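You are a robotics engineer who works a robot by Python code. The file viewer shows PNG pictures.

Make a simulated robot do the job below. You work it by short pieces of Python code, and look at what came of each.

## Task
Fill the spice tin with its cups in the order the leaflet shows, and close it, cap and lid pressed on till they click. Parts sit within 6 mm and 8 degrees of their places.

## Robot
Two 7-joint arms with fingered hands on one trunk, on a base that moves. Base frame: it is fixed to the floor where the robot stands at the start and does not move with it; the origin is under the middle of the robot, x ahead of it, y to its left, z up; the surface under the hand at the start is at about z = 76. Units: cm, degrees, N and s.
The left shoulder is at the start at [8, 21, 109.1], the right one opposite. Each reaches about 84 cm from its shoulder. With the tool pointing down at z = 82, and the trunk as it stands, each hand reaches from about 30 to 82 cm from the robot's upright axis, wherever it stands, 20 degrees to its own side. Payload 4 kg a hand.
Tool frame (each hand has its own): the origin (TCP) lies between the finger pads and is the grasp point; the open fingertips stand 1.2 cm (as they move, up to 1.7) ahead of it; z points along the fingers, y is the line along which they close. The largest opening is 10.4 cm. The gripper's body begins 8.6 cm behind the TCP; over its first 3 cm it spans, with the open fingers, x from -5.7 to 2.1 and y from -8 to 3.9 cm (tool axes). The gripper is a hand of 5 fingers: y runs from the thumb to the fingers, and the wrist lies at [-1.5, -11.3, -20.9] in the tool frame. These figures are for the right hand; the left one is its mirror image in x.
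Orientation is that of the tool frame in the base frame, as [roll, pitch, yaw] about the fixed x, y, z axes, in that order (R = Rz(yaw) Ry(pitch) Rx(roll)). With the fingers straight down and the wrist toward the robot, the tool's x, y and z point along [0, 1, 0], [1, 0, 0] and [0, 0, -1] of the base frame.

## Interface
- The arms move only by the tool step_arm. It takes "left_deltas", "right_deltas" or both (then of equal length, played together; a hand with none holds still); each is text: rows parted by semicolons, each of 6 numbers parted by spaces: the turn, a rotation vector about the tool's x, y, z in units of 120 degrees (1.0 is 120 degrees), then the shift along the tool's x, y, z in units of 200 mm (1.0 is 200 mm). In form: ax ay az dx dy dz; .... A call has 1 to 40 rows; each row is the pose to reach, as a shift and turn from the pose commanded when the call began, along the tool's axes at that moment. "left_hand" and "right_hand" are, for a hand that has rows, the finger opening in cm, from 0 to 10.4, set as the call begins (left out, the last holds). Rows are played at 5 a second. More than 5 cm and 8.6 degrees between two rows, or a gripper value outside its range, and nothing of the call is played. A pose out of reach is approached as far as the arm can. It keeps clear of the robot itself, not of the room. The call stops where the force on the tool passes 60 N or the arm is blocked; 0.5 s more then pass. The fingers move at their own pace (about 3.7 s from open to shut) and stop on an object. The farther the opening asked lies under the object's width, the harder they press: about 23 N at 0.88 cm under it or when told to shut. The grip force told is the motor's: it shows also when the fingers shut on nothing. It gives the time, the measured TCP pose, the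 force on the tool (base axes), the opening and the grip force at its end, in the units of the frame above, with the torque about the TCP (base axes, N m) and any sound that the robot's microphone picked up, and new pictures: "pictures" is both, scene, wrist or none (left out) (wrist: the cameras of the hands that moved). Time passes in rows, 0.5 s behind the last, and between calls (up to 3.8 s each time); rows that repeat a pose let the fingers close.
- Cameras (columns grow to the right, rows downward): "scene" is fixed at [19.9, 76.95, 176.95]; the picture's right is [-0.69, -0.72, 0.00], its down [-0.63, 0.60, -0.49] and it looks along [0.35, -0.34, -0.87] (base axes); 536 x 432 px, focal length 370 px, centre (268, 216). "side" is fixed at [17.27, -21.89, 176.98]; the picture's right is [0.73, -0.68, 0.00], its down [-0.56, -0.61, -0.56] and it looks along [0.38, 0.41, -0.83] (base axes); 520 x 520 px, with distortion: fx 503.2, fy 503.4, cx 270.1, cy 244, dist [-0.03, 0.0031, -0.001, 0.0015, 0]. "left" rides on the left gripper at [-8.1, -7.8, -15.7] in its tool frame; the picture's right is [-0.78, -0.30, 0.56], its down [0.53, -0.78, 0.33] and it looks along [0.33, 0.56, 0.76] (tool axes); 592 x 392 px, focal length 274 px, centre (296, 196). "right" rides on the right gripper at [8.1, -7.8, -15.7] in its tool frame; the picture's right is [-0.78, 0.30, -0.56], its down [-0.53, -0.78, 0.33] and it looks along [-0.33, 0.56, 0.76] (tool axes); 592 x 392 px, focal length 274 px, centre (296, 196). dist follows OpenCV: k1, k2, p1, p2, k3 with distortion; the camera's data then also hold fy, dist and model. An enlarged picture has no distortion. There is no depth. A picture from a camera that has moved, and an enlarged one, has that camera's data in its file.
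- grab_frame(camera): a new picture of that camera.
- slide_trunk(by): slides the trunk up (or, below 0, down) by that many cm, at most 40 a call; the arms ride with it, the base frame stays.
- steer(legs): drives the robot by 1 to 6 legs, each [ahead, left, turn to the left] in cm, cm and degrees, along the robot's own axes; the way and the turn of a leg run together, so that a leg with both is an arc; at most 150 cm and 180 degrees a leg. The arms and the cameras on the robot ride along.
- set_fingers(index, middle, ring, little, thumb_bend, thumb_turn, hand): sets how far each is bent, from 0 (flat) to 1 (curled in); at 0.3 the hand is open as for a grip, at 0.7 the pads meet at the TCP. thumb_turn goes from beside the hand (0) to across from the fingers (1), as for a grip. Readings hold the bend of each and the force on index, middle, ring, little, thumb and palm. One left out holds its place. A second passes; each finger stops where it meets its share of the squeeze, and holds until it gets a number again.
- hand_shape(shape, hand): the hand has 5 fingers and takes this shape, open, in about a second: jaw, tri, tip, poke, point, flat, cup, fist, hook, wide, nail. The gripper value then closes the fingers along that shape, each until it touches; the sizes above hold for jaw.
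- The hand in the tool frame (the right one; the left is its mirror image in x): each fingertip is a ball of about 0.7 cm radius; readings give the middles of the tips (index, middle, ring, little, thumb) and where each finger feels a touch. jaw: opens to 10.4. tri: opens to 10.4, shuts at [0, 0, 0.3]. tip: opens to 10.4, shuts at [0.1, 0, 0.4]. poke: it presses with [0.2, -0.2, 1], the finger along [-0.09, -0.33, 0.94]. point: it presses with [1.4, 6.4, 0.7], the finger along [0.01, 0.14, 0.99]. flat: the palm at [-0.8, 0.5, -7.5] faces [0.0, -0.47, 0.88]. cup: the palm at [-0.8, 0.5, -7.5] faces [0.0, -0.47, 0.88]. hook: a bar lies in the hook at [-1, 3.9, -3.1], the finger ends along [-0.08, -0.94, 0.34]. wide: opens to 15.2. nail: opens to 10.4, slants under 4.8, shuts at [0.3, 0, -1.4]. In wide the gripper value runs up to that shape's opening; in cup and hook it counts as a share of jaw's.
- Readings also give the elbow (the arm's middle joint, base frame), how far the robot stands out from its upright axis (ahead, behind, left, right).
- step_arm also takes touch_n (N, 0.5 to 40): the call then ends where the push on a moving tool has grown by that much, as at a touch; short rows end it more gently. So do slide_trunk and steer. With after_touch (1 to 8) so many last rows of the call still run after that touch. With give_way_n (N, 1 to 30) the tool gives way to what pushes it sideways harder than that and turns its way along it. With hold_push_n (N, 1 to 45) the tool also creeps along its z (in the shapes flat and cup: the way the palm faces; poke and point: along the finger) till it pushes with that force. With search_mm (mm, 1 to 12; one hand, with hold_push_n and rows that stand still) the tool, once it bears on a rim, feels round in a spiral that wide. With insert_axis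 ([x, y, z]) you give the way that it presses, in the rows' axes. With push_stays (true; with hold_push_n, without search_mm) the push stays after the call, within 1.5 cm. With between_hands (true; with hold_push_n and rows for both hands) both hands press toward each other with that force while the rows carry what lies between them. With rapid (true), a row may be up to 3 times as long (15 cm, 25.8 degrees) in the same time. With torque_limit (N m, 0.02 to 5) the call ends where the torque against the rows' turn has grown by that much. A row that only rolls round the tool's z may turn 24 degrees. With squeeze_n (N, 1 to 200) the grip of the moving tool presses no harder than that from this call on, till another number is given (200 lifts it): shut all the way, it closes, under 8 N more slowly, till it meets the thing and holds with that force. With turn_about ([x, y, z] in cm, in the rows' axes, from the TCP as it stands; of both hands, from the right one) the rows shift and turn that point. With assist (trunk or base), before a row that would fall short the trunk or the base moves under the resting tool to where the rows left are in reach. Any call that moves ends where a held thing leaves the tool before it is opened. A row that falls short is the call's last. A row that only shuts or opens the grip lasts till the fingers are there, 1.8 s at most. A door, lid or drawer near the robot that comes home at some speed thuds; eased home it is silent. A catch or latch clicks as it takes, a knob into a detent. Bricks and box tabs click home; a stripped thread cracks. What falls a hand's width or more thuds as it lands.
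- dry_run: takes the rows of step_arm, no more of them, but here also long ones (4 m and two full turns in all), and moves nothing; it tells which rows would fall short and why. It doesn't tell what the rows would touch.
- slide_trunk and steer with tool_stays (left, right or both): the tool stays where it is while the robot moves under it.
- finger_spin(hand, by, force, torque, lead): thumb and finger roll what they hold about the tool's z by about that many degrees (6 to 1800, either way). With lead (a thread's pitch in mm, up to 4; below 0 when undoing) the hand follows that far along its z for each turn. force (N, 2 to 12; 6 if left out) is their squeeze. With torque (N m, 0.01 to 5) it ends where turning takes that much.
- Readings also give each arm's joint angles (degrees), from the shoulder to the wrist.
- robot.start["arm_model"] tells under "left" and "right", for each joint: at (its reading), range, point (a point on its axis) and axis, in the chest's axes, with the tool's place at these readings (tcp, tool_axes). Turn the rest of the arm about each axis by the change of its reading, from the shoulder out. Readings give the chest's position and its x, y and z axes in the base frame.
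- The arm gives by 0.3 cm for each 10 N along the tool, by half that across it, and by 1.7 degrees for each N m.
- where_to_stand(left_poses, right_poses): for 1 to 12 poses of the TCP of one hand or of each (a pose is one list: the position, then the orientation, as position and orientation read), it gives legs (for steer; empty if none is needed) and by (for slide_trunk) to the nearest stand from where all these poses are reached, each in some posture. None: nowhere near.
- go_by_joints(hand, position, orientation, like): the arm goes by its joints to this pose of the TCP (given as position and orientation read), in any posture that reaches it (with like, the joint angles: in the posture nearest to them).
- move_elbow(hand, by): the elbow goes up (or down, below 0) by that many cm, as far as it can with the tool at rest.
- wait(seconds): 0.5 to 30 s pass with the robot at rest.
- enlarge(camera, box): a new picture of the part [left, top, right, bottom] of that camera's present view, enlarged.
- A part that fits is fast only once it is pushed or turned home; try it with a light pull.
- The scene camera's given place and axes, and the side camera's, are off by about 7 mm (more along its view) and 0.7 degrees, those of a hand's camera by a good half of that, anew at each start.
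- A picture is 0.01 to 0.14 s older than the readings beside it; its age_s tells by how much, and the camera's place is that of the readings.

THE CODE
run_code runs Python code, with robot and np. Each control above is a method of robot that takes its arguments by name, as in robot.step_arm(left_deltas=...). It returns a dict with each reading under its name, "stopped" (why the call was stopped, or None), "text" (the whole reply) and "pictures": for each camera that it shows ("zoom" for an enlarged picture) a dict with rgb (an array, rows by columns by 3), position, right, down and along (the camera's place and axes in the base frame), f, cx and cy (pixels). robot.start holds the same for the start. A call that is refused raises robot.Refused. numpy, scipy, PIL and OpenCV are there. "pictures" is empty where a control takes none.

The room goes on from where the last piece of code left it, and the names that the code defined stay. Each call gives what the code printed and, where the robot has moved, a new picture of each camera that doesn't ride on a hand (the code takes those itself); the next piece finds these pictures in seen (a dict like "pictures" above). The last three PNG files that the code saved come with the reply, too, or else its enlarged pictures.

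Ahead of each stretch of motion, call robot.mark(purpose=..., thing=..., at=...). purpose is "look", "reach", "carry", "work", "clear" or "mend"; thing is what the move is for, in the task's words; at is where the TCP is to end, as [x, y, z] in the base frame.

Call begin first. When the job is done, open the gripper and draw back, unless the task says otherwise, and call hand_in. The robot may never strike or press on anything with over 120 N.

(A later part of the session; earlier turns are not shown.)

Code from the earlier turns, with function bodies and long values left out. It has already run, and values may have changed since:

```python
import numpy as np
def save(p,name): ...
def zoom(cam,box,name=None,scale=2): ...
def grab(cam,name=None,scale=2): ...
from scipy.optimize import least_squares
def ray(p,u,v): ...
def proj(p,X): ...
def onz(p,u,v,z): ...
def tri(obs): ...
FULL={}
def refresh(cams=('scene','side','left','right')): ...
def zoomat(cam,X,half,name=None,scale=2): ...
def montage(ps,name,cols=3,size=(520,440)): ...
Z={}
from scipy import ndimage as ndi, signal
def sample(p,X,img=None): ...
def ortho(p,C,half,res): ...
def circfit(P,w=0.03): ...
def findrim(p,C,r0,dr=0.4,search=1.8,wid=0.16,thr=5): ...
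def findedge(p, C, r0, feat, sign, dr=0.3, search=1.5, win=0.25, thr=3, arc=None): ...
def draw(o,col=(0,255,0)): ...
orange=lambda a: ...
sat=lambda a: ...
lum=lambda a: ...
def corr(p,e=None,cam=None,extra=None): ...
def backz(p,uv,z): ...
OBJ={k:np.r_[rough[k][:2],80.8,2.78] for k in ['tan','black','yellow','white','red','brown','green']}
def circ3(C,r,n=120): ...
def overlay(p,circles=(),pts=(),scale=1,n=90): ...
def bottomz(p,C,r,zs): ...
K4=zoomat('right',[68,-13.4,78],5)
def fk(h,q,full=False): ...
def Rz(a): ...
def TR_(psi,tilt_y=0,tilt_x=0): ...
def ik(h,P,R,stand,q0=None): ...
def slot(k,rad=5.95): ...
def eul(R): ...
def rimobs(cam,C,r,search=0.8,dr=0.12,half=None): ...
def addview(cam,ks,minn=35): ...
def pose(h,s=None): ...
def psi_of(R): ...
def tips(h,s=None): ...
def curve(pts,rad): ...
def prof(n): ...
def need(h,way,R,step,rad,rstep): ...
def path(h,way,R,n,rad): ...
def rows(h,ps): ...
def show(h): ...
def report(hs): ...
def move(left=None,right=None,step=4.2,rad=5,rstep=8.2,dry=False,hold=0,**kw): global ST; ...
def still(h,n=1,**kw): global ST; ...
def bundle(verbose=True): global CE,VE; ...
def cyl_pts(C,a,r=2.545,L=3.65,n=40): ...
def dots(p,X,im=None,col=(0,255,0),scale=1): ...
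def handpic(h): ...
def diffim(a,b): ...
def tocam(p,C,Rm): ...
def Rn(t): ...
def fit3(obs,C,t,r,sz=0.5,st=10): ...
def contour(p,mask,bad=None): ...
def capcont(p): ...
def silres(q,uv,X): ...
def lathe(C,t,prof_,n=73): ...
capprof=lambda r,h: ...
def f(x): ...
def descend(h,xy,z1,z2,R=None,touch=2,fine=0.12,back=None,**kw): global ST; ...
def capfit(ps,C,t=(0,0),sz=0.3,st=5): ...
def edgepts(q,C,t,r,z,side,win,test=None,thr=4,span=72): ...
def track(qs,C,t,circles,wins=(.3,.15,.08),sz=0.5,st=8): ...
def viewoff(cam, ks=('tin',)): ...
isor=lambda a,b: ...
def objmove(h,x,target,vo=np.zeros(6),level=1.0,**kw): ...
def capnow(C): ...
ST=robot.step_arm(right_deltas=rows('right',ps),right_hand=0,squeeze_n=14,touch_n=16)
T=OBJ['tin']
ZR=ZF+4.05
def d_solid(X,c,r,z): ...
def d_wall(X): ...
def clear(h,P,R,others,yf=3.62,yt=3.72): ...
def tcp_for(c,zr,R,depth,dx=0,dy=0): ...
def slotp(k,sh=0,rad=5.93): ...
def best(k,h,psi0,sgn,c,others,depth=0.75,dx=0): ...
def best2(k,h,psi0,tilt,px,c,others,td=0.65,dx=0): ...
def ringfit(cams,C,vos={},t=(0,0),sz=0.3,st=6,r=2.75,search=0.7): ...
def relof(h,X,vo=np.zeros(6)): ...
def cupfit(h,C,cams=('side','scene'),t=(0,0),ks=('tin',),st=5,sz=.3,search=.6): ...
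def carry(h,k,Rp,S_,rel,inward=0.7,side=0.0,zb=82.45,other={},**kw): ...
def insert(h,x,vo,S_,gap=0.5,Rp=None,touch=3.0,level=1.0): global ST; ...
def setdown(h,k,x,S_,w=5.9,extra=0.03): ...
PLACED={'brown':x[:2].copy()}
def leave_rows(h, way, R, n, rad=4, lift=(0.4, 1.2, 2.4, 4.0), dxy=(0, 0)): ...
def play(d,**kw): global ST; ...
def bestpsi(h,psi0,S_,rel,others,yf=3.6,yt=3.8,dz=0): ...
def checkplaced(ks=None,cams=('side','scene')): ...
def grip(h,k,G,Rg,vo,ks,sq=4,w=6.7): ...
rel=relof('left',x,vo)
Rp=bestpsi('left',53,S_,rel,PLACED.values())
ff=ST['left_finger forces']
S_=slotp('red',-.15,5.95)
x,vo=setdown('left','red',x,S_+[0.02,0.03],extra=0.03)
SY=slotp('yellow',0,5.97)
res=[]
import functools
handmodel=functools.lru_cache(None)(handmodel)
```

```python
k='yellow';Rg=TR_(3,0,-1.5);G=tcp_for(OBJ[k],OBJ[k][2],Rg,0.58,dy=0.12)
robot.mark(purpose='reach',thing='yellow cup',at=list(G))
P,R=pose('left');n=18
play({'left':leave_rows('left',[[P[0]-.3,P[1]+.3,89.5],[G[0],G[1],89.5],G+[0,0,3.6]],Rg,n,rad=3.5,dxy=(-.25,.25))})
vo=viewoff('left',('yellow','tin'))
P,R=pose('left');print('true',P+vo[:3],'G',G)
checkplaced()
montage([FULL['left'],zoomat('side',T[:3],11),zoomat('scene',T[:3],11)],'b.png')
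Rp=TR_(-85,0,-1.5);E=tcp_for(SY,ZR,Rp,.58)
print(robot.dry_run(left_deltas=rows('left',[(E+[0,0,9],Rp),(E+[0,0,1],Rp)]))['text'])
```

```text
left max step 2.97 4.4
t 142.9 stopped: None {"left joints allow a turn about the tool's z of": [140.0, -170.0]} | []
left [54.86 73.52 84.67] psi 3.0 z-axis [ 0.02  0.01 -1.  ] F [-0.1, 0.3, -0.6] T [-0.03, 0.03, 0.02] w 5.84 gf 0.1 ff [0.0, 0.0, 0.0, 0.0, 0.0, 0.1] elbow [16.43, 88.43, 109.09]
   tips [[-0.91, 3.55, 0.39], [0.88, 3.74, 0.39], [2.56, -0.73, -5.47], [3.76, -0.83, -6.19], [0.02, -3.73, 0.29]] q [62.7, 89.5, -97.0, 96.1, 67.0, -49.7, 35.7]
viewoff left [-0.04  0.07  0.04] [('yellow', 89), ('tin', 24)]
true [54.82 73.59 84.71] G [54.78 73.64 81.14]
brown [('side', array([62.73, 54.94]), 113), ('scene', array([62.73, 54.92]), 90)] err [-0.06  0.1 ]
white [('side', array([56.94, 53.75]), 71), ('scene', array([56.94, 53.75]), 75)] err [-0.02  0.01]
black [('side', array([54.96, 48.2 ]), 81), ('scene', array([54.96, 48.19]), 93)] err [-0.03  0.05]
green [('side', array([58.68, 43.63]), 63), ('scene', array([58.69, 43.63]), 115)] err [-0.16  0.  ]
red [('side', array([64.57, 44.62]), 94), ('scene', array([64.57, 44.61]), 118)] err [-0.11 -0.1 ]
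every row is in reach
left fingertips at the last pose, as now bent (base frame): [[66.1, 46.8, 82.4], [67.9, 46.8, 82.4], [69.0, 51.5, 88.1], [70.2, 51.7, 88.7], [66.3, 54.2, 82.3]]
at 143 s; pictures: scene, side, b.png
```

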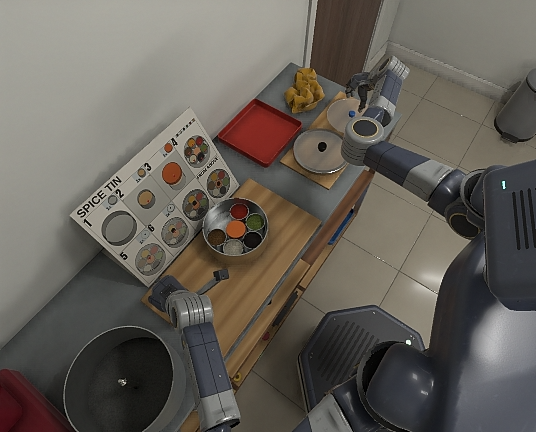

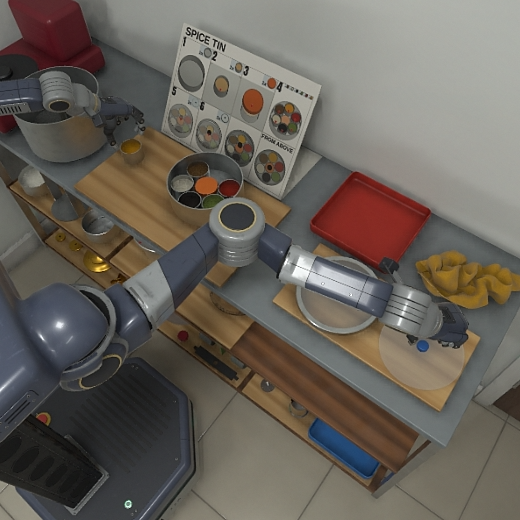

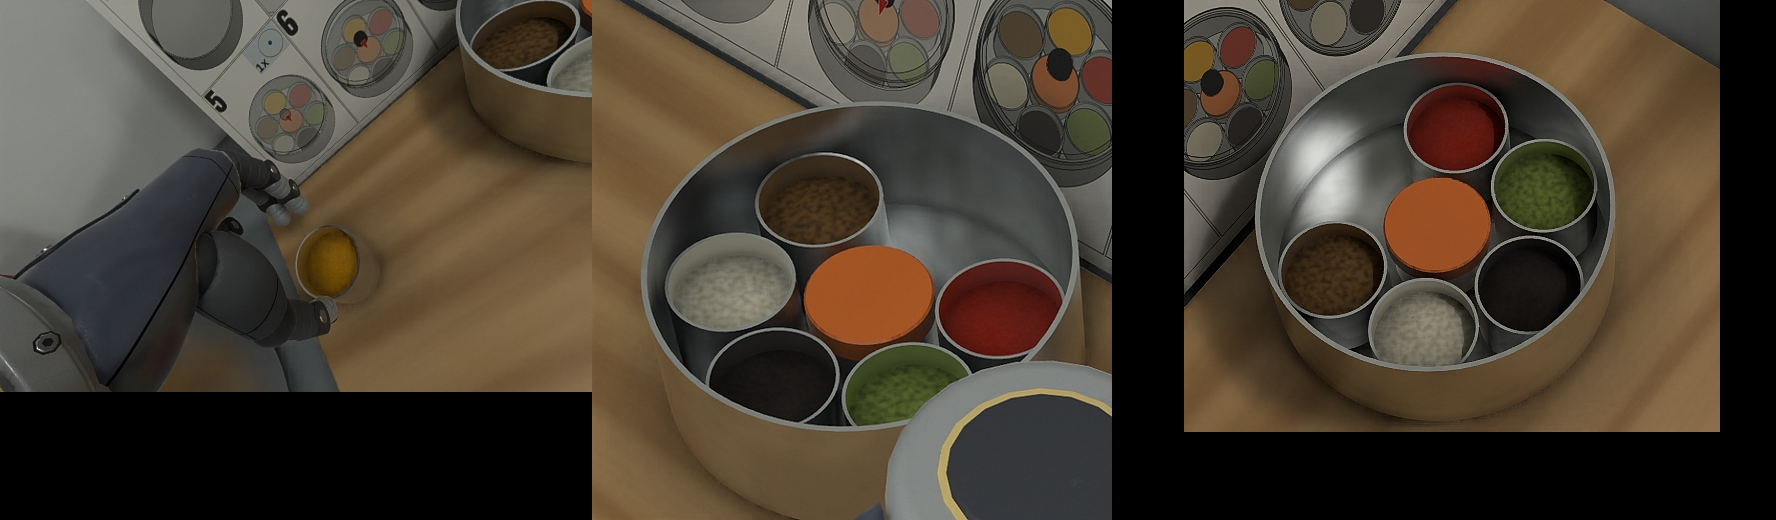

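```python
x,vo,rel=grip('left','yellow',G,Rg,vo,('tin',))
print('tip depths',x[2]-(tips('left')[[0,1,4],2]+vo[2]))
```

```text
t 144.0 stopped: None {"left joints allow a turn about the tool's z of": [160.0, -170.0]} | []
left [54.75 73.63 81.2 ] psi 3.0 z-axis [ 0.03 -0.   -1.  ] F [-0.3, 0.1, 0.1] T [0.01, 0.02, 0.02] w 6.58 gf 0.0 ff [0.2, 0.1, 0.0, 0.0, 0.0, 0.0] elbow [16.04, 87.86, 107.09]
   tips [[-0.88, 3.97, 0.37], [0.87, 4.1, 0.38], [2.56, -0.73, -5.47], [3.76, -0.83, -6.19], [0.0, -4.13, 0.26]] q [62.7, 85.1, -100.8, 94.9, 61.5, -46.1, 37.2]
t 145.5 stopped: None {'left_mean force': [0.07, 0.11, 0.04], 'left_touch': [[-0.71, 2.65, 0.3], [0.83, 2.83, 0.35], None, None, [-0.05, -2.89, 0.32]], 'right_mean force': [0.01, -0.02, -0.29], "left joints allow a turn about the tool's z of": [160.0, -170.0]} | []
left [54.73 73.66 81.22] psi 3.1 z-axis [ 0.03 -0.   -1.  ] F [-0.4, 0.2, -0.6] T [0.04, 0.03, 0.0] w 5.16 gf 4.2 ff [1.5, 2.0, 0.1, 0.1, 3.5, 0.0] elbow [16.04, 87.86, 107.09]
   tips [[-0.76, 3.31, 0.41], [0.93, 3.29, 0.38], [2.48, -0.71, -6.05], [3.63, -0.76, -6.54], [0.0, -3.38, 0.29]] q [62.7, 85.1, -100.8, 94.9, 61.6, -46.1, 37.2]
viewoff left [0. 0. 0.] []
cup [54.71 73.64 81.4  -0.3   0.1 ] rimonly [54.71 73.63 81.41 -0.08  0.1 ] sd [0.01 0.02 0.02 0.31 0.26] e 0.008 [('left', 43), ('side', 87), ('left', 45)] rel [-0.02 -0.01 -0.18]
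tip depths [0.49 0.46 0.57]
at 146 s; pictures: scene, side, a.png
```

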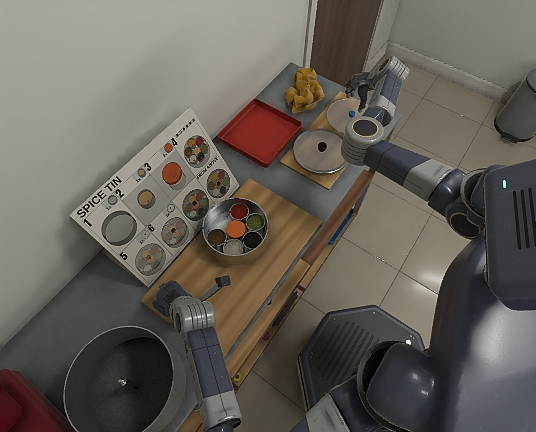

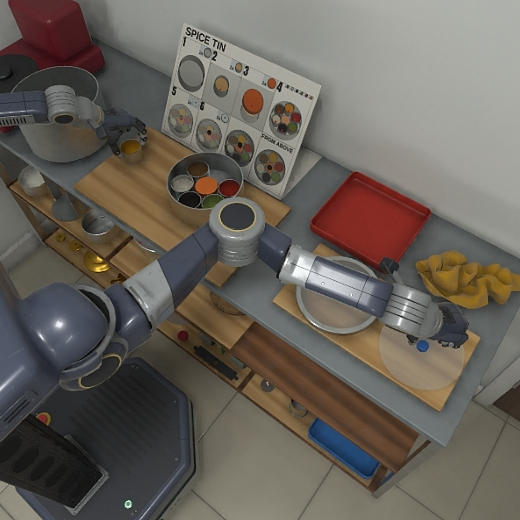

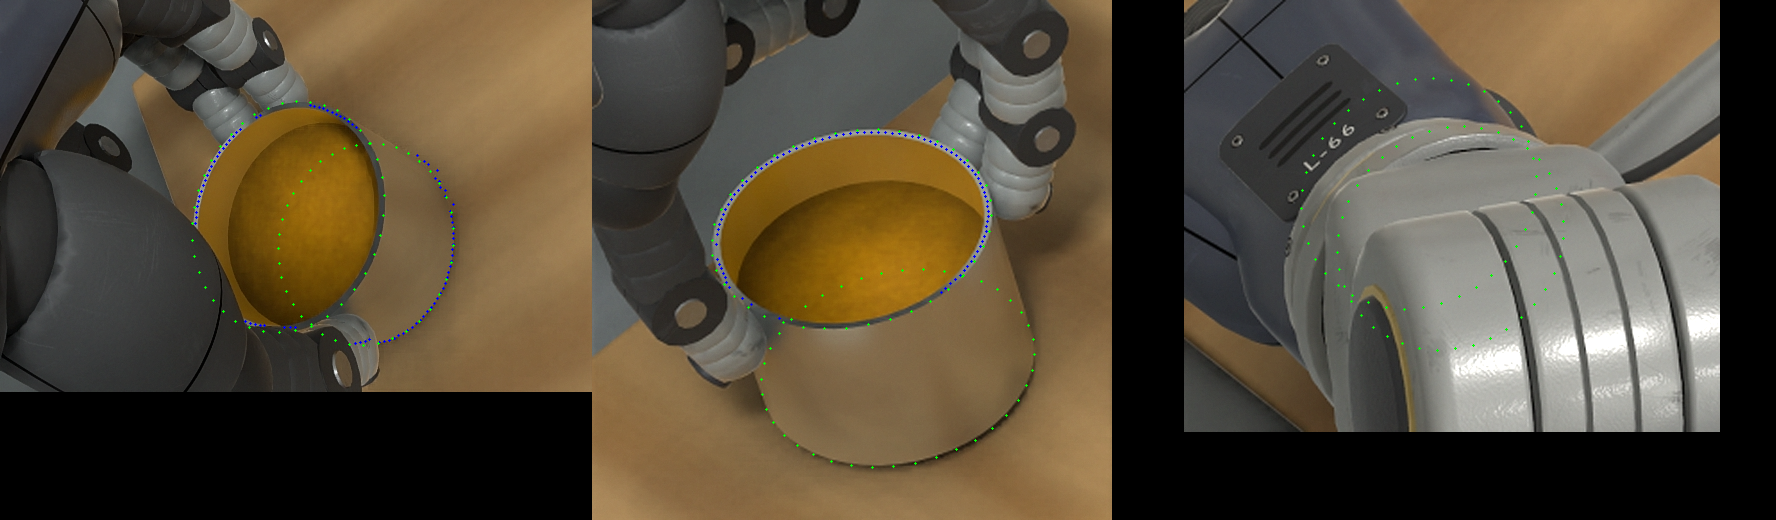

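```python
S_=slotp('yellow',0,5.96);P,R=pose('left');Rp=Rz(-85-psi_of(R))@R
robot.mark(purpose='carry',thing='yellow cup',at=list(np.r_[S_,ZR+1.2]-Rp@rel))
x,vo=carry('left','yellow',Rp,S_,rel,inward=0.9);print('slot',S_)
rel=relof('left',x,vo)
for dz in (1.1,1.2,1.3,1.4,1.5):
    P,R=pose('left');print(dz,clear('left',np.r_[S_,ZR+dz]-R@rel,R,PLACED.values(),3.6,3.78),clear('left',np.r_[S_,ZR+dz]-R@rel,R,PLACED.values(),3.3,3.4))
```

```text
dry 18 every row is in reach
left fingertips at the last pose, as now bent (base frame): [[65.3, 46.8, 85.9], [67.0, 46.9, 85.9], [68.2, 51.2, 92.2], [69.3, 51.5, 92.8], [65.5, 53.5, 85.8]]
t 149.6 stopped: None {'left_touch': [[-0.79, 2.74, 0.43], [0.79, 2.86, 0.39], None, None, [0.05, -2.8, 0.39]], "left joints allow a turn about the tool's z of": [10.0, -180.0]} | []
left [65.83 50.17 86.29] psi -84.9 z-axis [ 0.   -0.03 -1.  ] F [0.1, 0.2, -0.5] T [0.01, 0.03, -0.04] w 5.15 gf 3.5 ff [1.7, 1.9, 0.0, 0.0, 3.6, 0.0] elbow [36.87, 69.58, 106.0]
   tips [[-0.93, 3.25, 0.32], [0.93, 3.29, 0.38], [2.49, -0.65, -6.23], [3.65, -0.61, -6.74], [0.0, -3.38, 0.29]] q [7.8, 84.7, -78.0, 29.6, 114.2, -80.8, -76.5]
viewoff left [ 0.02 -0.03  0.12] [('tin', 83)]
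cup [65.84 50.09 86.5   0.37  1.18] rimonly [65.84 50.09 86.5   0.46  1.08] sd [0.01 0.01 0.01 0.21 0.23] e 0.008 [('left', 59), ('side', 51), ('scene', 50), ('left', 48)] rel [-0.02  0.05 -0.08]
slot [66.68 50.33]
1.1 [ 0.5   0.27  1.56 -0.03  0.31] [ 0.63  0.5   1.56 -0.04  0.39]
1.2 [0.5  0.31 1.66 0.07 0.34] [0.63 0.54 1.66 0.06 0.41]
1.3 [0.51 0.35 1.76 0.17 0.38] [0.64 0.57 1.76 0.16 0.45]
1.4 [0.52 0.38 1.86 0.27 0.42] [0.65 0.62 1.86 0.26 0.49]
1.5 [0.54 0.41 1.96 0.37 0.48] [0.67 0.64 1.96 0.36 0.55]
at 150 s; pictures: scene, side, a.png
```

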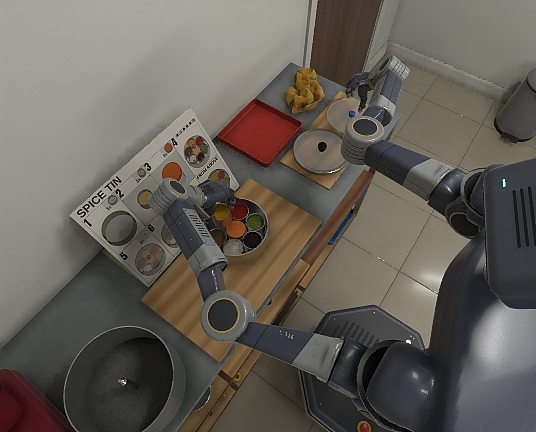

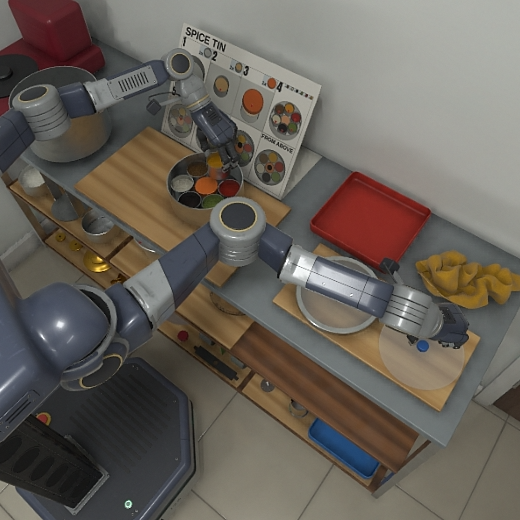

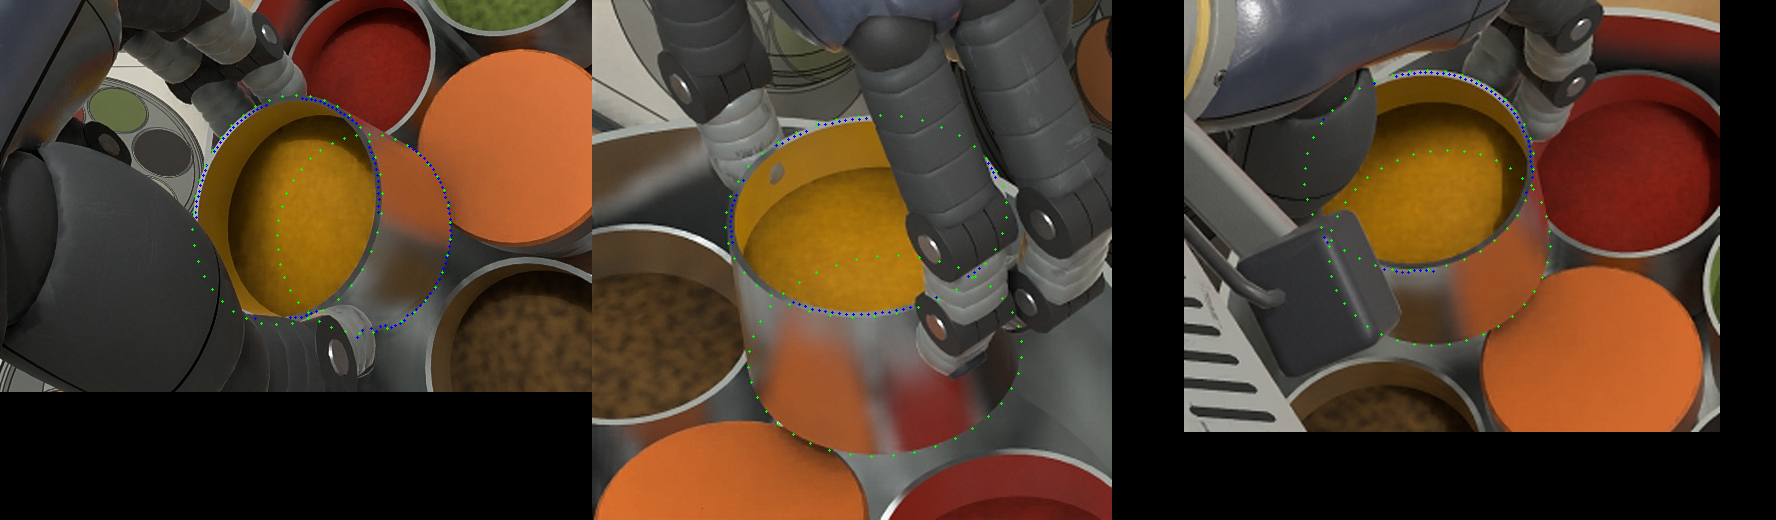

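```python
x,vo=insert('left',x,vo,S_,gap=1.55,level=.7);print('slot',S_, 'dist',[np.linalg.norm(x[:2]-PLACED[k]) for k in('red','brown')])
print('tips',tips('left')[[0,1,4]]+vo[:3])
```

```text
t 152.5 stopped: None {'left_touch': [[-0.84, 2.7, 0.37], [0.8, 2.79, 0.39], None, None, [0.17, -2.82, 0.33]], "left joints allow a turn about the tool's z of": [10.0, -170.0]} | []
left [66.61 50.37 83.09] psi -85.5 z-axis [ 0.01 -0.02 -1.  ] F [-0.2, 0.1, -1.0] T [0.02, -0.02, 0.01] w 5.15 gf 4.1 ff [1.7, 1.9, 0.1, 0.1, 3.5, 0.0] elbow [37.31, 68.46, 104.85]
   tips [[-0.93, 3.25, 0.32], [0.93, 3.29, 0.38], [2.49, -0.65, -6.23], [3.65, -0.61, -6.74], [0.0, -3.38, 0.29]] q [5.0, 82.1, -77.2, 23.7, 112.7, -80.0, -81.5]
viewoff left [0.07 0.03 0.07] [('tin', 74)]
cup [66.56 50.28 83.28  0.57  0.37] rimonly [66.56 50.28 83.28  0.54  0.36] sd [0.01 0.01 0.01 0.21 0.21] e 0.007 [('left', 70), ('side', 55), ('scene', 76), ('left', 30)] rel [-0.13  0.1  -0.12]
slot [66.68 50.33] dist [np.float64(6.006333195011388), np.float64(6.016418587938324)]
tips [[66.01 47.08 82.89]
 [67.86 47.18 82.84]
 [66.41 53.76 82.81]]
at 152 s; pictures: scene, side, a.png
```

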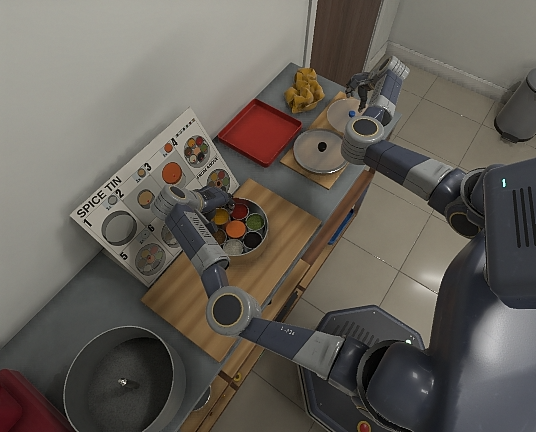

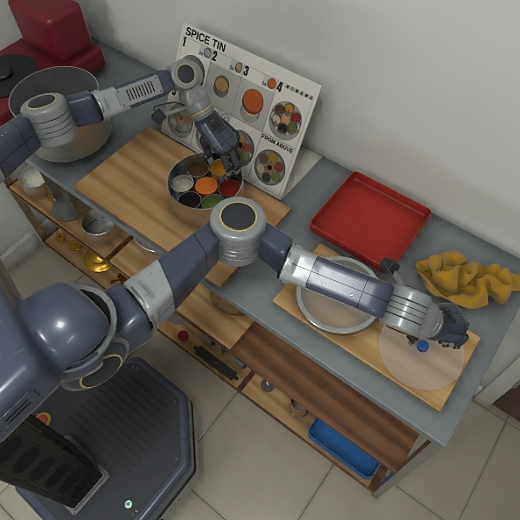

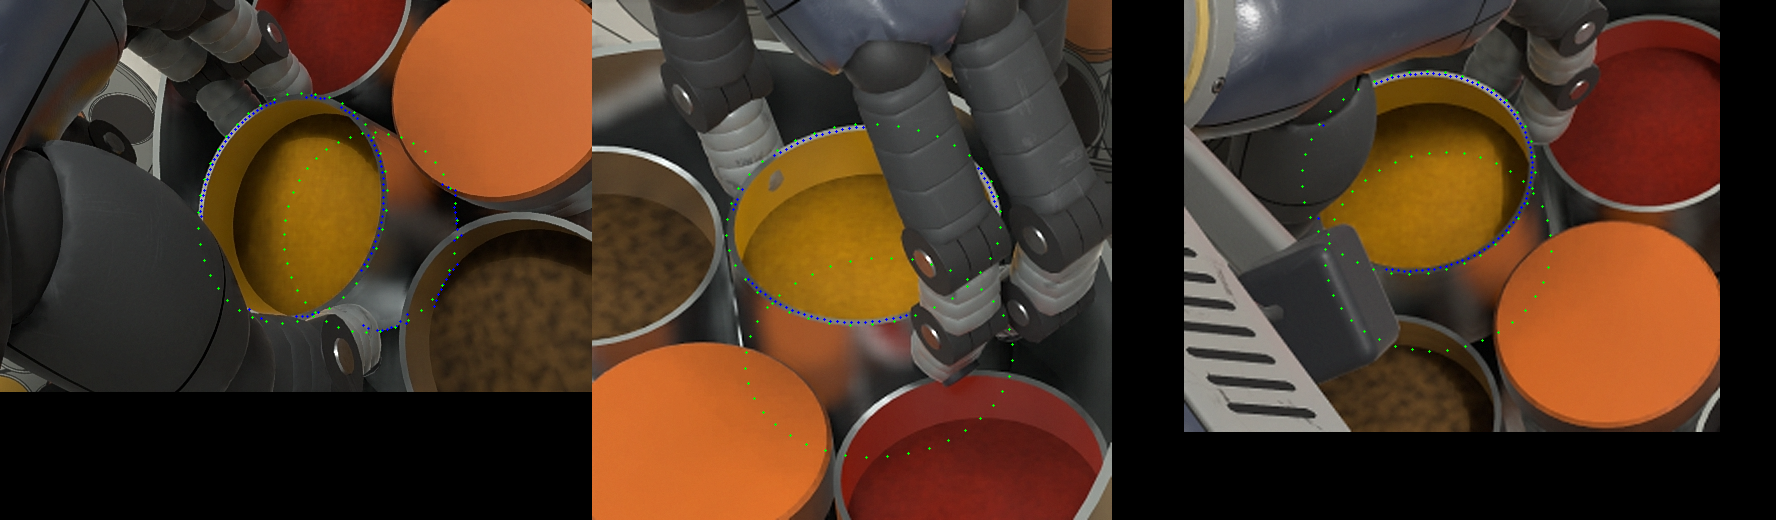

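```python
P,R=pose('left')
move(left=([P+[0.13,0.05,-0.25]],None),step=0.2,left_hand=0,squeeze_n=2)
robot.mark(purpose='clear',thing='yellow cup',at=[50,74,92])
still('left',1,left_hand=5.9)
PLACED['yellow']=S_.copy()
x,vo=cupfit('left',np.r_[S_,ZR],st=3);PLACED['yellow']=x[:2].copy()
checkplaced()
montage([zoomat('side',T[:3],11),zoomat('scene',T[:3],11)],'b.png',cols=2)
```

```text
t 153.3 stopped: None {'left_touch': [[-1.02, 3.19, 0.74], [0.83, 2.84, 0.41], None, None, [0.08, -2.79, 0.34]], "left joints allow a turn about the tool's z of": [0.0, -170.0]} | []
left [66.85 50.49 82.75] psi -85.5 z-axis [ 0.01 -0.02 -1.  ] F [-0.3, -0.2, 0.1] T [-0.02, -0.01, 0.01] w 5.17 gf 2.8 ff [1.8, 1.4, 0.0, 0.0, 2.3, 0.0] elbow [37.43, 67.75, 104.58]
   tips [[-0.93, 3.25, 0.32], [0.93, 3.29, 0.38], [2.52, -0.54, -6.21], [3.65, -0.73, -6.56], [0.0, -3.38, 0.29]] q [4.2, 82.1, -77.0, 21.9, 112.8, -80.3, -82.5]
t 154.4 stopped: None {'left_mean force': [0.04, 0.47, 0.89], 'left_touch': [[-0.71, 3.92, 1.07], None, None, None, None], 'right_mean force': [0.18, 0.14, -0.1], "left joints allow a turn about the tool's z of": [0.0, -170.0]} | []
left [66.82 50.51 82.7 ] psi -85.5 z-axis [ 0.01 -0.02 -1.  ] F [-1.3, -0.1, 1.8] T [-0.04, 0.01, -0.03] w 5.74 gf 0.0 ff [1.0, 0.1, 0.0, 0.0, 0.0, 0.0] elbow [37.32, 68.01, 104.52]
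   tips [[-0.86, 3.61, 0.39], [0.88, 3.62, 0.36], [2.51, -0.59, -5.97], [3.65, -0.73, -6.56], [-0.05, -3.66, 0.38]] q [4.3, 82.0, -77.0, 22.0, 112.8, -80.3, -82.5]
viewoff left [ 0.02 -0.08 -0.04] [('tin', 78)]
cup [66.85 50.42 81.75  0.19 -0.06] rimonly [66.85 50.42 81.75  0.15 -0.07] sd [0.01 0.01 0.01 0.2  0.22] e 0.004 [('left', 91), ('side', 59), ('scene', 71), ('left', 35)] rel [ 0.   -0.01  0.9 ]
brown [('side', array([62.73, 54.93]), 116), ('scene', array([62.73, 54.92]), 50)] err [-0.06  0.1 ]
white [('side', array([56.93, 53.75]), 41), ('scene', array([56.94, 53.75]), 49)] err [-0.02  0.01]
black [('side', array([54.96, 48.19]), 81), ('scene', array([54.96, 48.19]), 93)] err [-0.03  0.05]
green [('side', array([58.68, 43.63]), 58), ('scene', array([58.68, 43.63]), 113)] err [-0.17  0.  ]
red [('side', array([64.57, 44.6 ]), 77), ('scene', array([64.57, 44.6 ]), 94)] err [-0.11 -0.12]
yellow [('side', array([66.85, 50.42]), 59), ('scene', array([66.87, 50.43]), 67)] err [0.2 0.1]
at 154 s; pictures: scene, side, a.png, b.png
```

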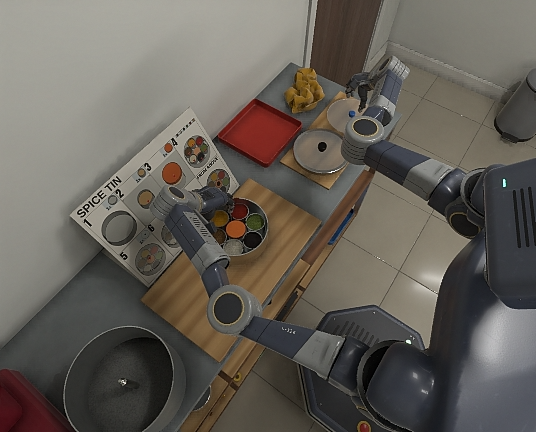

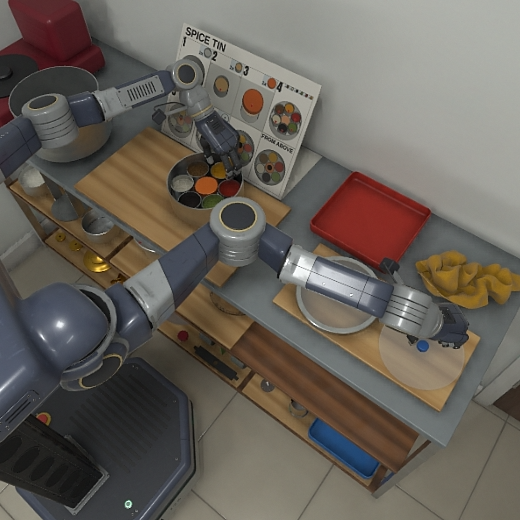

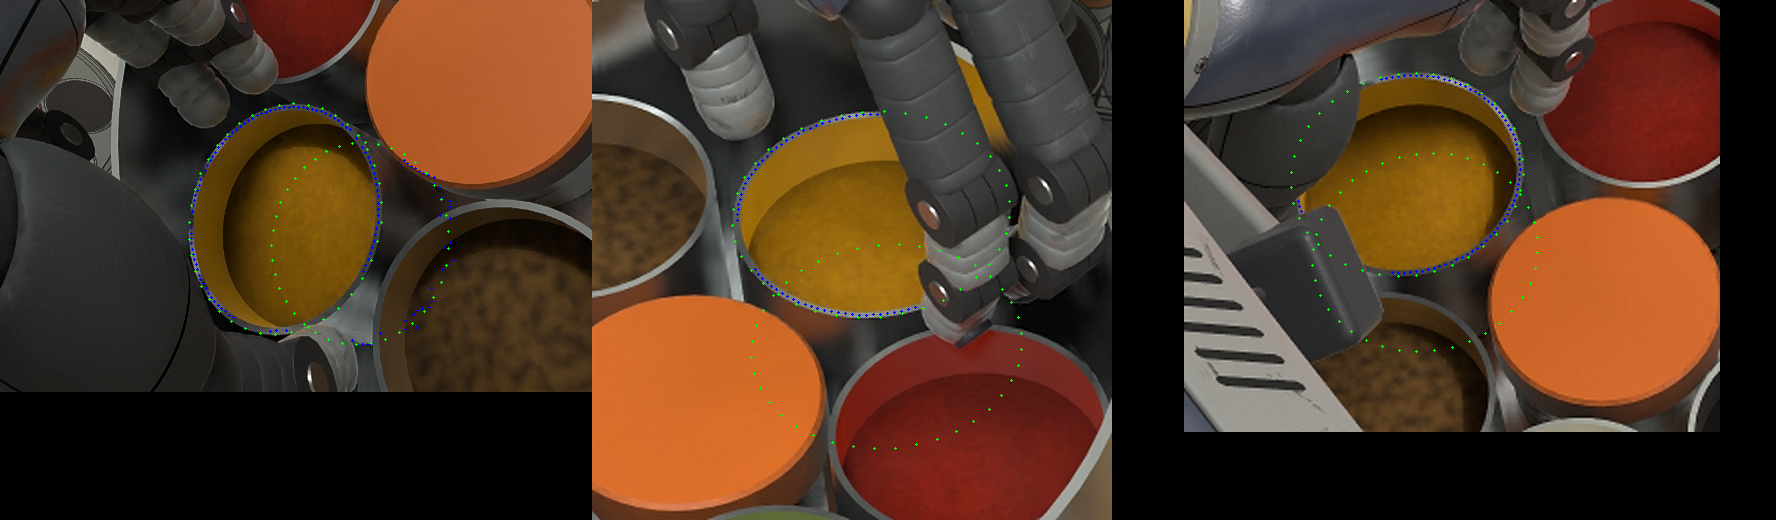

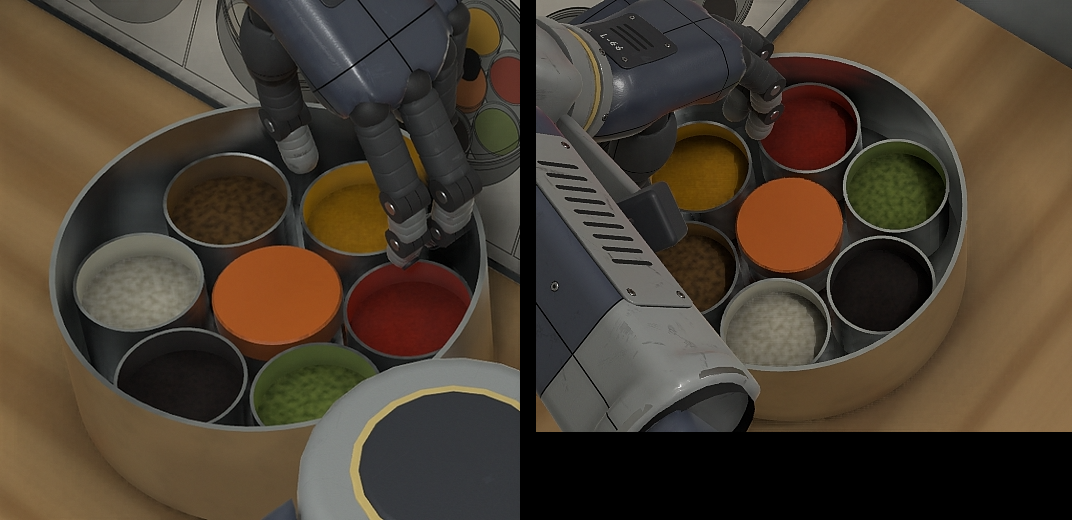

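```python
P,R=pose('left');n=14
play({'left':leave_rows('left',[[P[0]-1,P[1],91],[52,77,91]],TR_(-30),n,rad=4,dxy=(-.4,0))})
checkplaced();refresh()
blue=lambda a:100*(a[...,2]-a[...,0])/(a.sum(-1)+10)
I_=OBJ['inner'];print(I_,OBJ['lid'])
kp=[zoomat(c,[I_[0],I_[1],78.3],3.5) for c in('right','side','scene')]+[K4]
kc=[contour(p,ndi.gaussian_filter(blue(p['rgb'].astype(float)),.7)>5) for p in kp]
def knobprof(r,h,rs,hs,c=.22): return [(r-c,0),(r-c*.3,-c*.3),(r,-c),(r,-h+c),(r-c*.3,-h+c*.3),(rs,-hs)]
def f(y):
    return np.concatenate([silres(corr(p,extra=np.r_[y[6:9],0,0,0] if i==0 else None),uv,lathe(np.array([I_[0],I_[1],78.8])+y[:3],[0,0],knobprof(1.2+y[3],.9+y[4],.85,1.65+y[5])))/.03 for i,(p,uv) in enumerate(zip(kp,kc))]+[y[6:9]/.1])
s=least_squares(f,np.zeros(9),loss='soft_l1');print(s.x,np.median(np.abs(s.fun))*.03)
KB=np.array([I_[0],I_[1],78.8])+s.x[:3];KBP=knobprof(1.2+s.x[3],.9+s.x[4],.85,1.65+s.x[5]);voR=np.r_[s.x[6:9],0,0,0];print(KB)
montage([dots(p,lathe(KB-(voR[:3] if i==0 else 0),[0,0],[KBP[2],KBP[3],KBP[5]],25),draw(dict(p=p,uv=uv),(255,0,0))) for i,(p,uv) in enumerate(zip(kp,kc))]+[FULL['left'],zoomat('scene',T[:3],11)],'a.png')
```

```text
left max step 3.89 7.4
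t 158.3 stopped: None {"left joints allow a turn about the tool's z of": [90.0, -40.0]} | []
left [51.74 76.88 91.12] psi -29.5 z-axis [ 0. -0. -1.] F [-0.3, 0.8, -0.5] T [0.0, -0.03, -0.02] w 5.91 gf 0.1 ff [0.0, 0.1, 0.1, 0.0, 0.1, 0.0] elbow [13.0, 88.7, 108.18]
   tips [[-0.92, 3.74, 0.46], [0.83, 3.76, 0.32], [2.54, -0.67, -5.58], [3.62, -0.85, -6.2], [0.02, -3.79, 0.32]] q [68.8, 88.9, -82.3, 84.8, 103.8, -63.8, -26.4]
brown [('side', array([62.73, 54.94]), 120), ('scene', array([62.73, 54.92]), 104)] err [-0.06  0.09]
white [('side', array([56.94, 53.75]), 70), ('scene', array([56.94, 53.75]), 76)] err [-0.02  0.01]
black [('side', array([54.96, 48.2 ]), 81), ('scene', array([54.96, 48.18]), 93)] err [-0.02  0.05]
green [('side', array([58.68, 43.63]), 64), ('scene', array([58.68, 43.63]), 117)] err [-0.16  0.  ]
red [('side', array([64.58, 44.62]), 95), ('scene', array([64.57, 44.6 ]), 118)] err [-0.11 -0.11]
yellow [('side', array([66.86, 50.42]), 119), ('scene', array([66.86, 50.43]), 118)] err [0.2 0.1]
[ 68.   -12.84  77.14   8.87] [64.58  7.39 78.5   8.6 ]
[-0.05  0.    0.23 -0.01  0.26 -0.01 -0.03  0.07  0.16] 0.011622396601477038
[ 67.95 -12.84  79.03]
at 158 s; pictures: scene, side, a.png
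```

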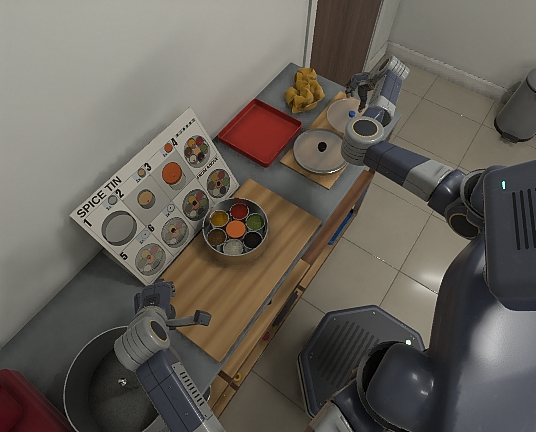

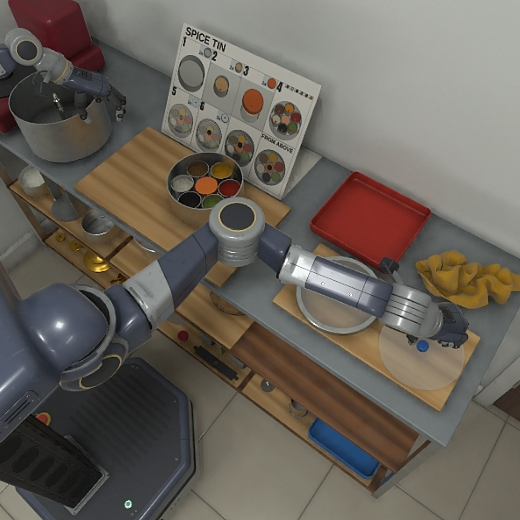

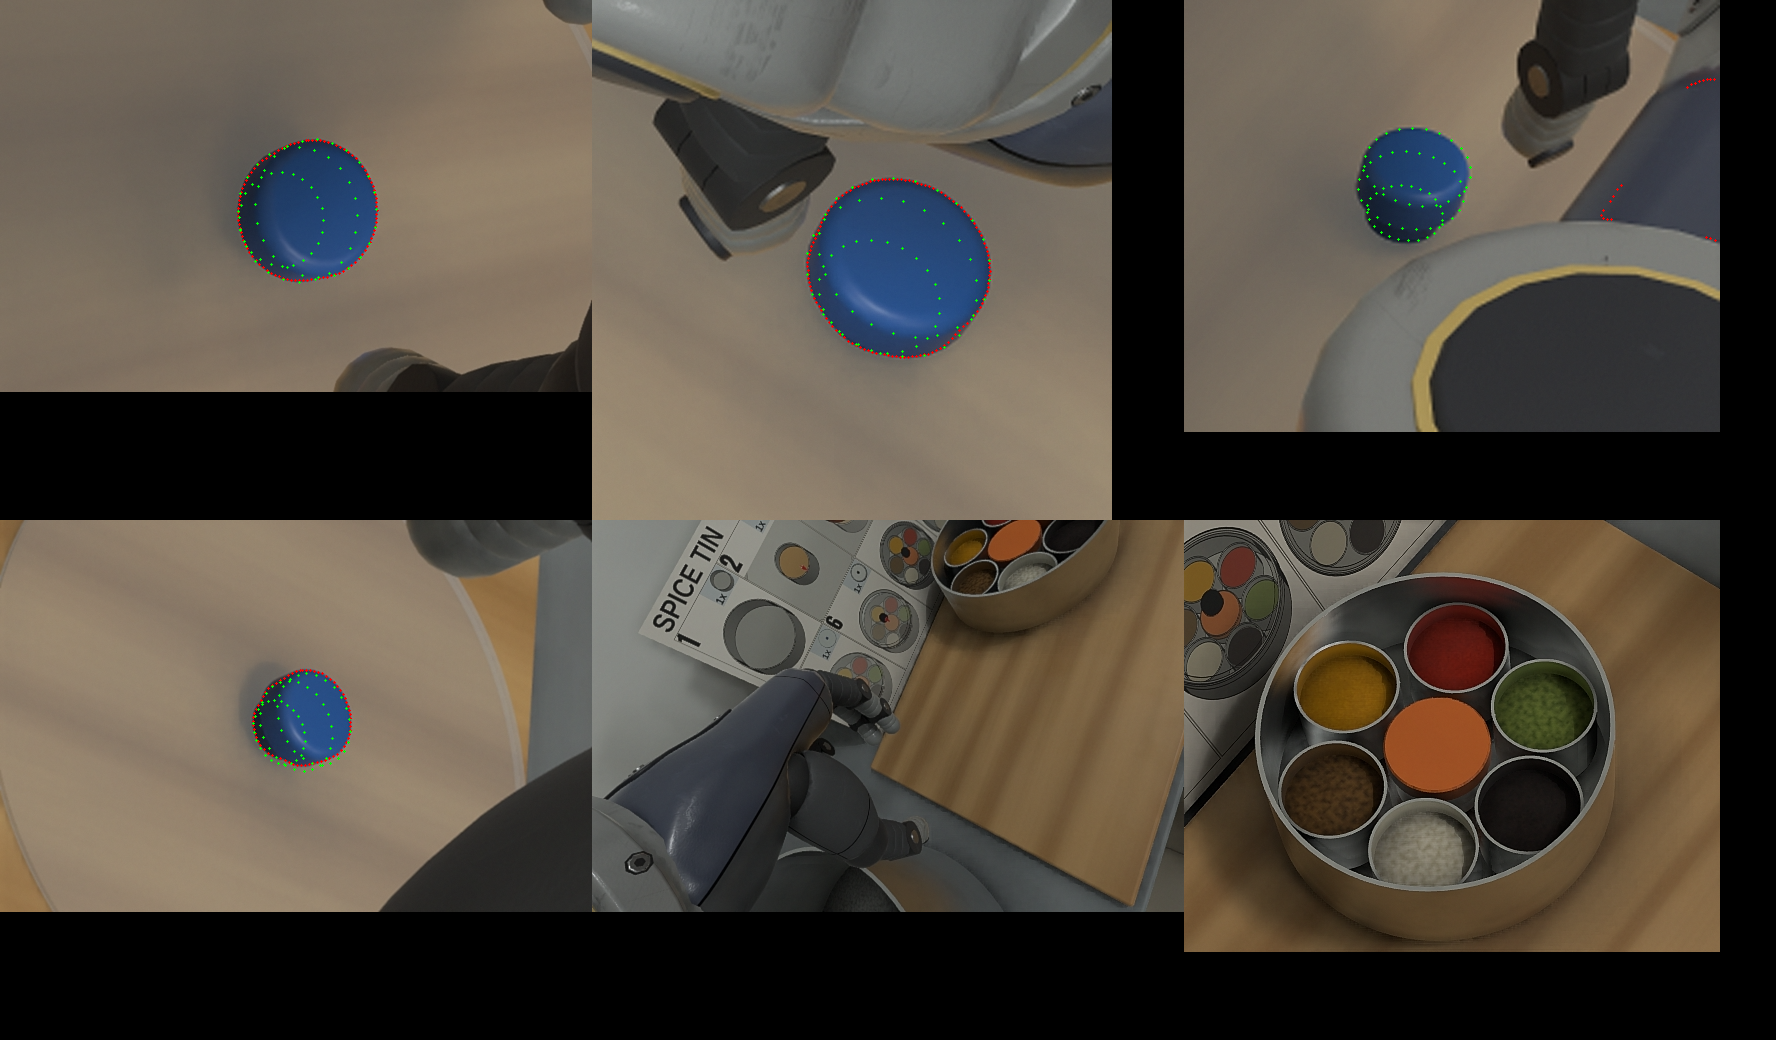

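```python
def bluecont(p):
    m=ndi.gaussian_filter(blue(p['rgb'].astype(float)),.7);l,n=ndi.label(m>5);core=ndi.binary_opening(m>25,iterations=2)
    return contour(p,l==np.bincount(l[core]).argmax())
kp=kp[:3];kc=[bluecont(p) for p in kp]
s=least_squares(f,np.zeros(9),loss='soft_l1');print(s.x,np.median(np.abs(s.fun))*.03)
KB=np.array([I_[0],I_[1],78.8])+s.x[:3];KBP=knobprof(1.2+s.x[3],.9+s.x[4],.85,1.65+s.x[5]);voR=np.r_[s.x[6:9],0,0,0];print(KB,KBP)
zt=KB[2]+KBP[-1][1]
dp=[zoomat('right',[KB[0],KB[1],77.4],11),zoomat('right',[KB[0]-2,KB[1]+8.6,77.4],2.5),zoomat('right',[KB[0]+8.6,KB[1]-2,77.4],2.5),Z['inner','side']]
montage([overlay(p,[(np.array([KB[0],KB[1],zt])-(voR[:3] if i<3 else 0),8.85)],n=120) for i,p in enumerate(dp)],'a.png',cols=2)
for p,e in ((dp[0],voR),(dp[3],None)):
    o=findedge(corr(p,extra=e),[KB[0],KB[1],zt-.1],8.85,sat,1,search=0,win=.3,thr=1.5);print(o['q'],o['n'],o['rms'])
```

```text
[-0.02  0.    0.16 -0.02  0.26  0.02  0.02  0.03  0.01] 0.006295878490040337
[ 67.98 -12.84  78.96] [(np.float64(0.9623512022467777), 0), (np.float64(1.1163512022467776), -0.066), (np.float64(1.1823512022467777), -0.22), (np.float64(1.1823512022467777), np.float64(-0.9402861751973315)), (np.float64(1.1163512022467776), np.float64(-1.0942861751973314)), (0.85, np.float64(-1.6720162663870064))]
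[ 68.01 -12.87   8.86] 81 0.013843298777429156
[ 67.98 -12.85   8.84] 120 0.018279512569526216
at 158 s; pictures: a.png
```

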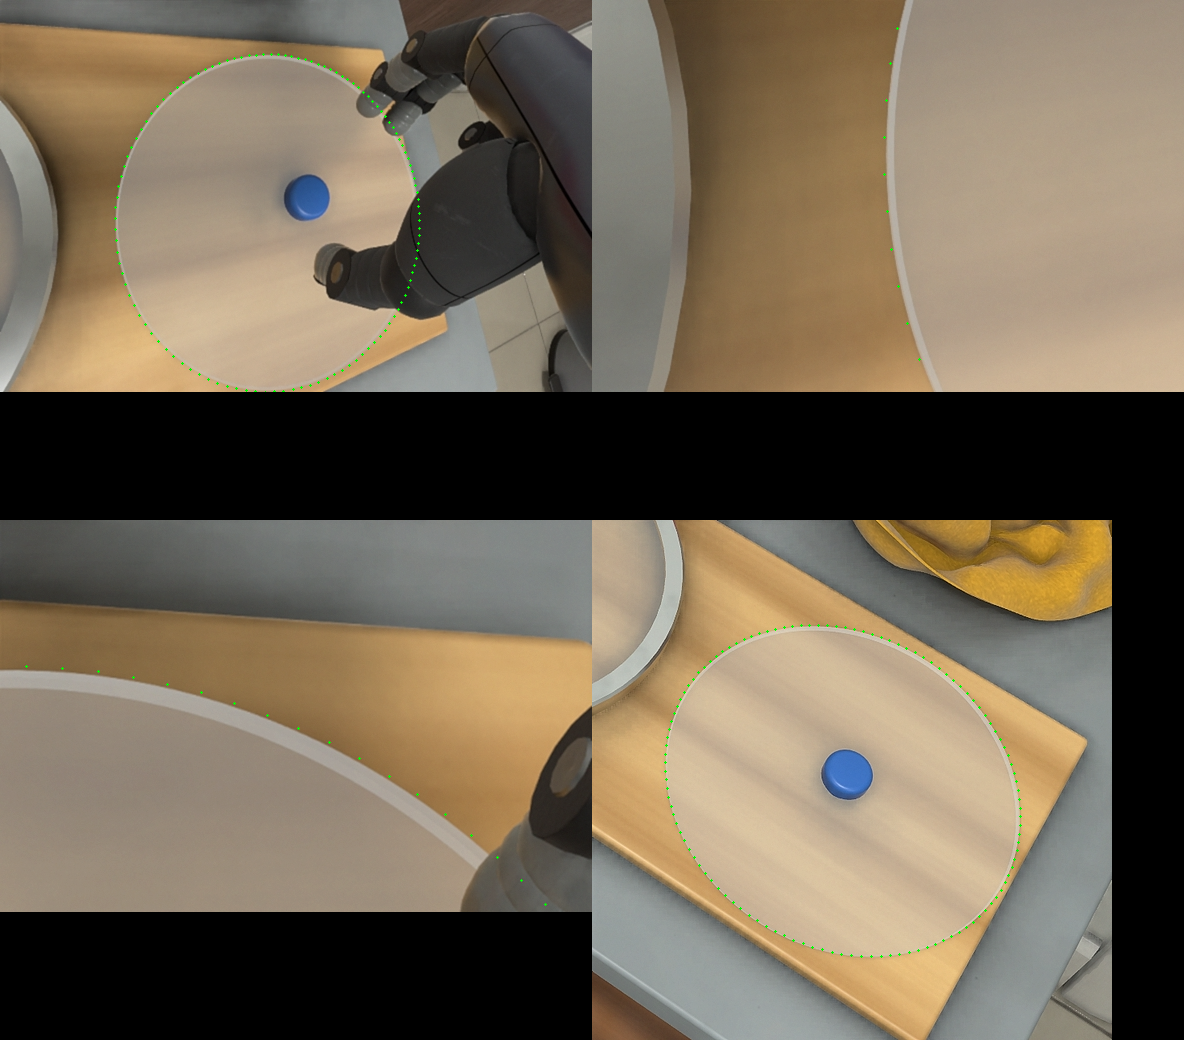

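```python
Rk=TR_(-25);G=KB+[0,0,-0.18]-0.05*Rk[:,1]
robot.mark(purpose='reach',thing='inner lid',at=list(G))
move(right=([G-voR[:3]],Rk),step=1.3,right_hand=3.6)
def knobrel(C,prof_,contf,h='right'):
    FULL[h]=grab(h);p=zoomat(h,np.array(C)-[0,0,.7],3.2);uv=contf(p);q=corr(p)
    s=least_squares(lambda y:np.r_[silres(q,uv,lathe(C+y,[0,0],prof_))/.03,y/.3],np.zeros(3),loss='cauchy')
    return C+s.x,dots(p,lathe(C+s.x,[0,0],[prof_[2],prof_[3]],25),draw(dict(p=p,uv=uv),(255,0,0)))
c,im=knobrel(KB,KBP,bluecont);print(c,relof('right',c))
p=zoomat('right',[KB[0],KB[1],77.4],11);o=findedge(corr(p),[KB[0],KB[1],zt-.1],8.85,sat,1,search=0,win=.4,thr=1.5);print(o['q'],o['n'],o['rms'])
montage([im,zoomat('side',KB,5),zoomat('scene',KB,5)],'a.png')
```

```text
t 160.1 stopped: None {"right joints allow a turn about the tool's z of": [90.0, -60.0]} | []
right [ 67.8  -12.89  78.64] psi -25.1 z-axis [ 0. -0. -1.] F [-0.5, 0.9, -0.4] T [0.01, 0.02, 0.02] w 3.62 gf 0.2 ff [0.1, 0.0, 0.0, 0.0, 0.0, 0.0] elbow [46.17, 18.63, 104.4]
   tips [[0.96, 2.42, 0.37], [-0.9, 2.55, 0.37], [-2.46, -0.7, -5.49], [-3.6, -0.85, -6.16], [-0.01, -2.57, 0.3]] q [12.3, 80.6, 95.8, 61.8, -55.9, -54.0, -51.3]
[ 68.   -13.1   78.89] [-0.1   0.27 -0.25]
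[ 68.   -13.1    8.87] 74 0.013979383194561087
at 160 s; pictures: scene, side, a.png
```

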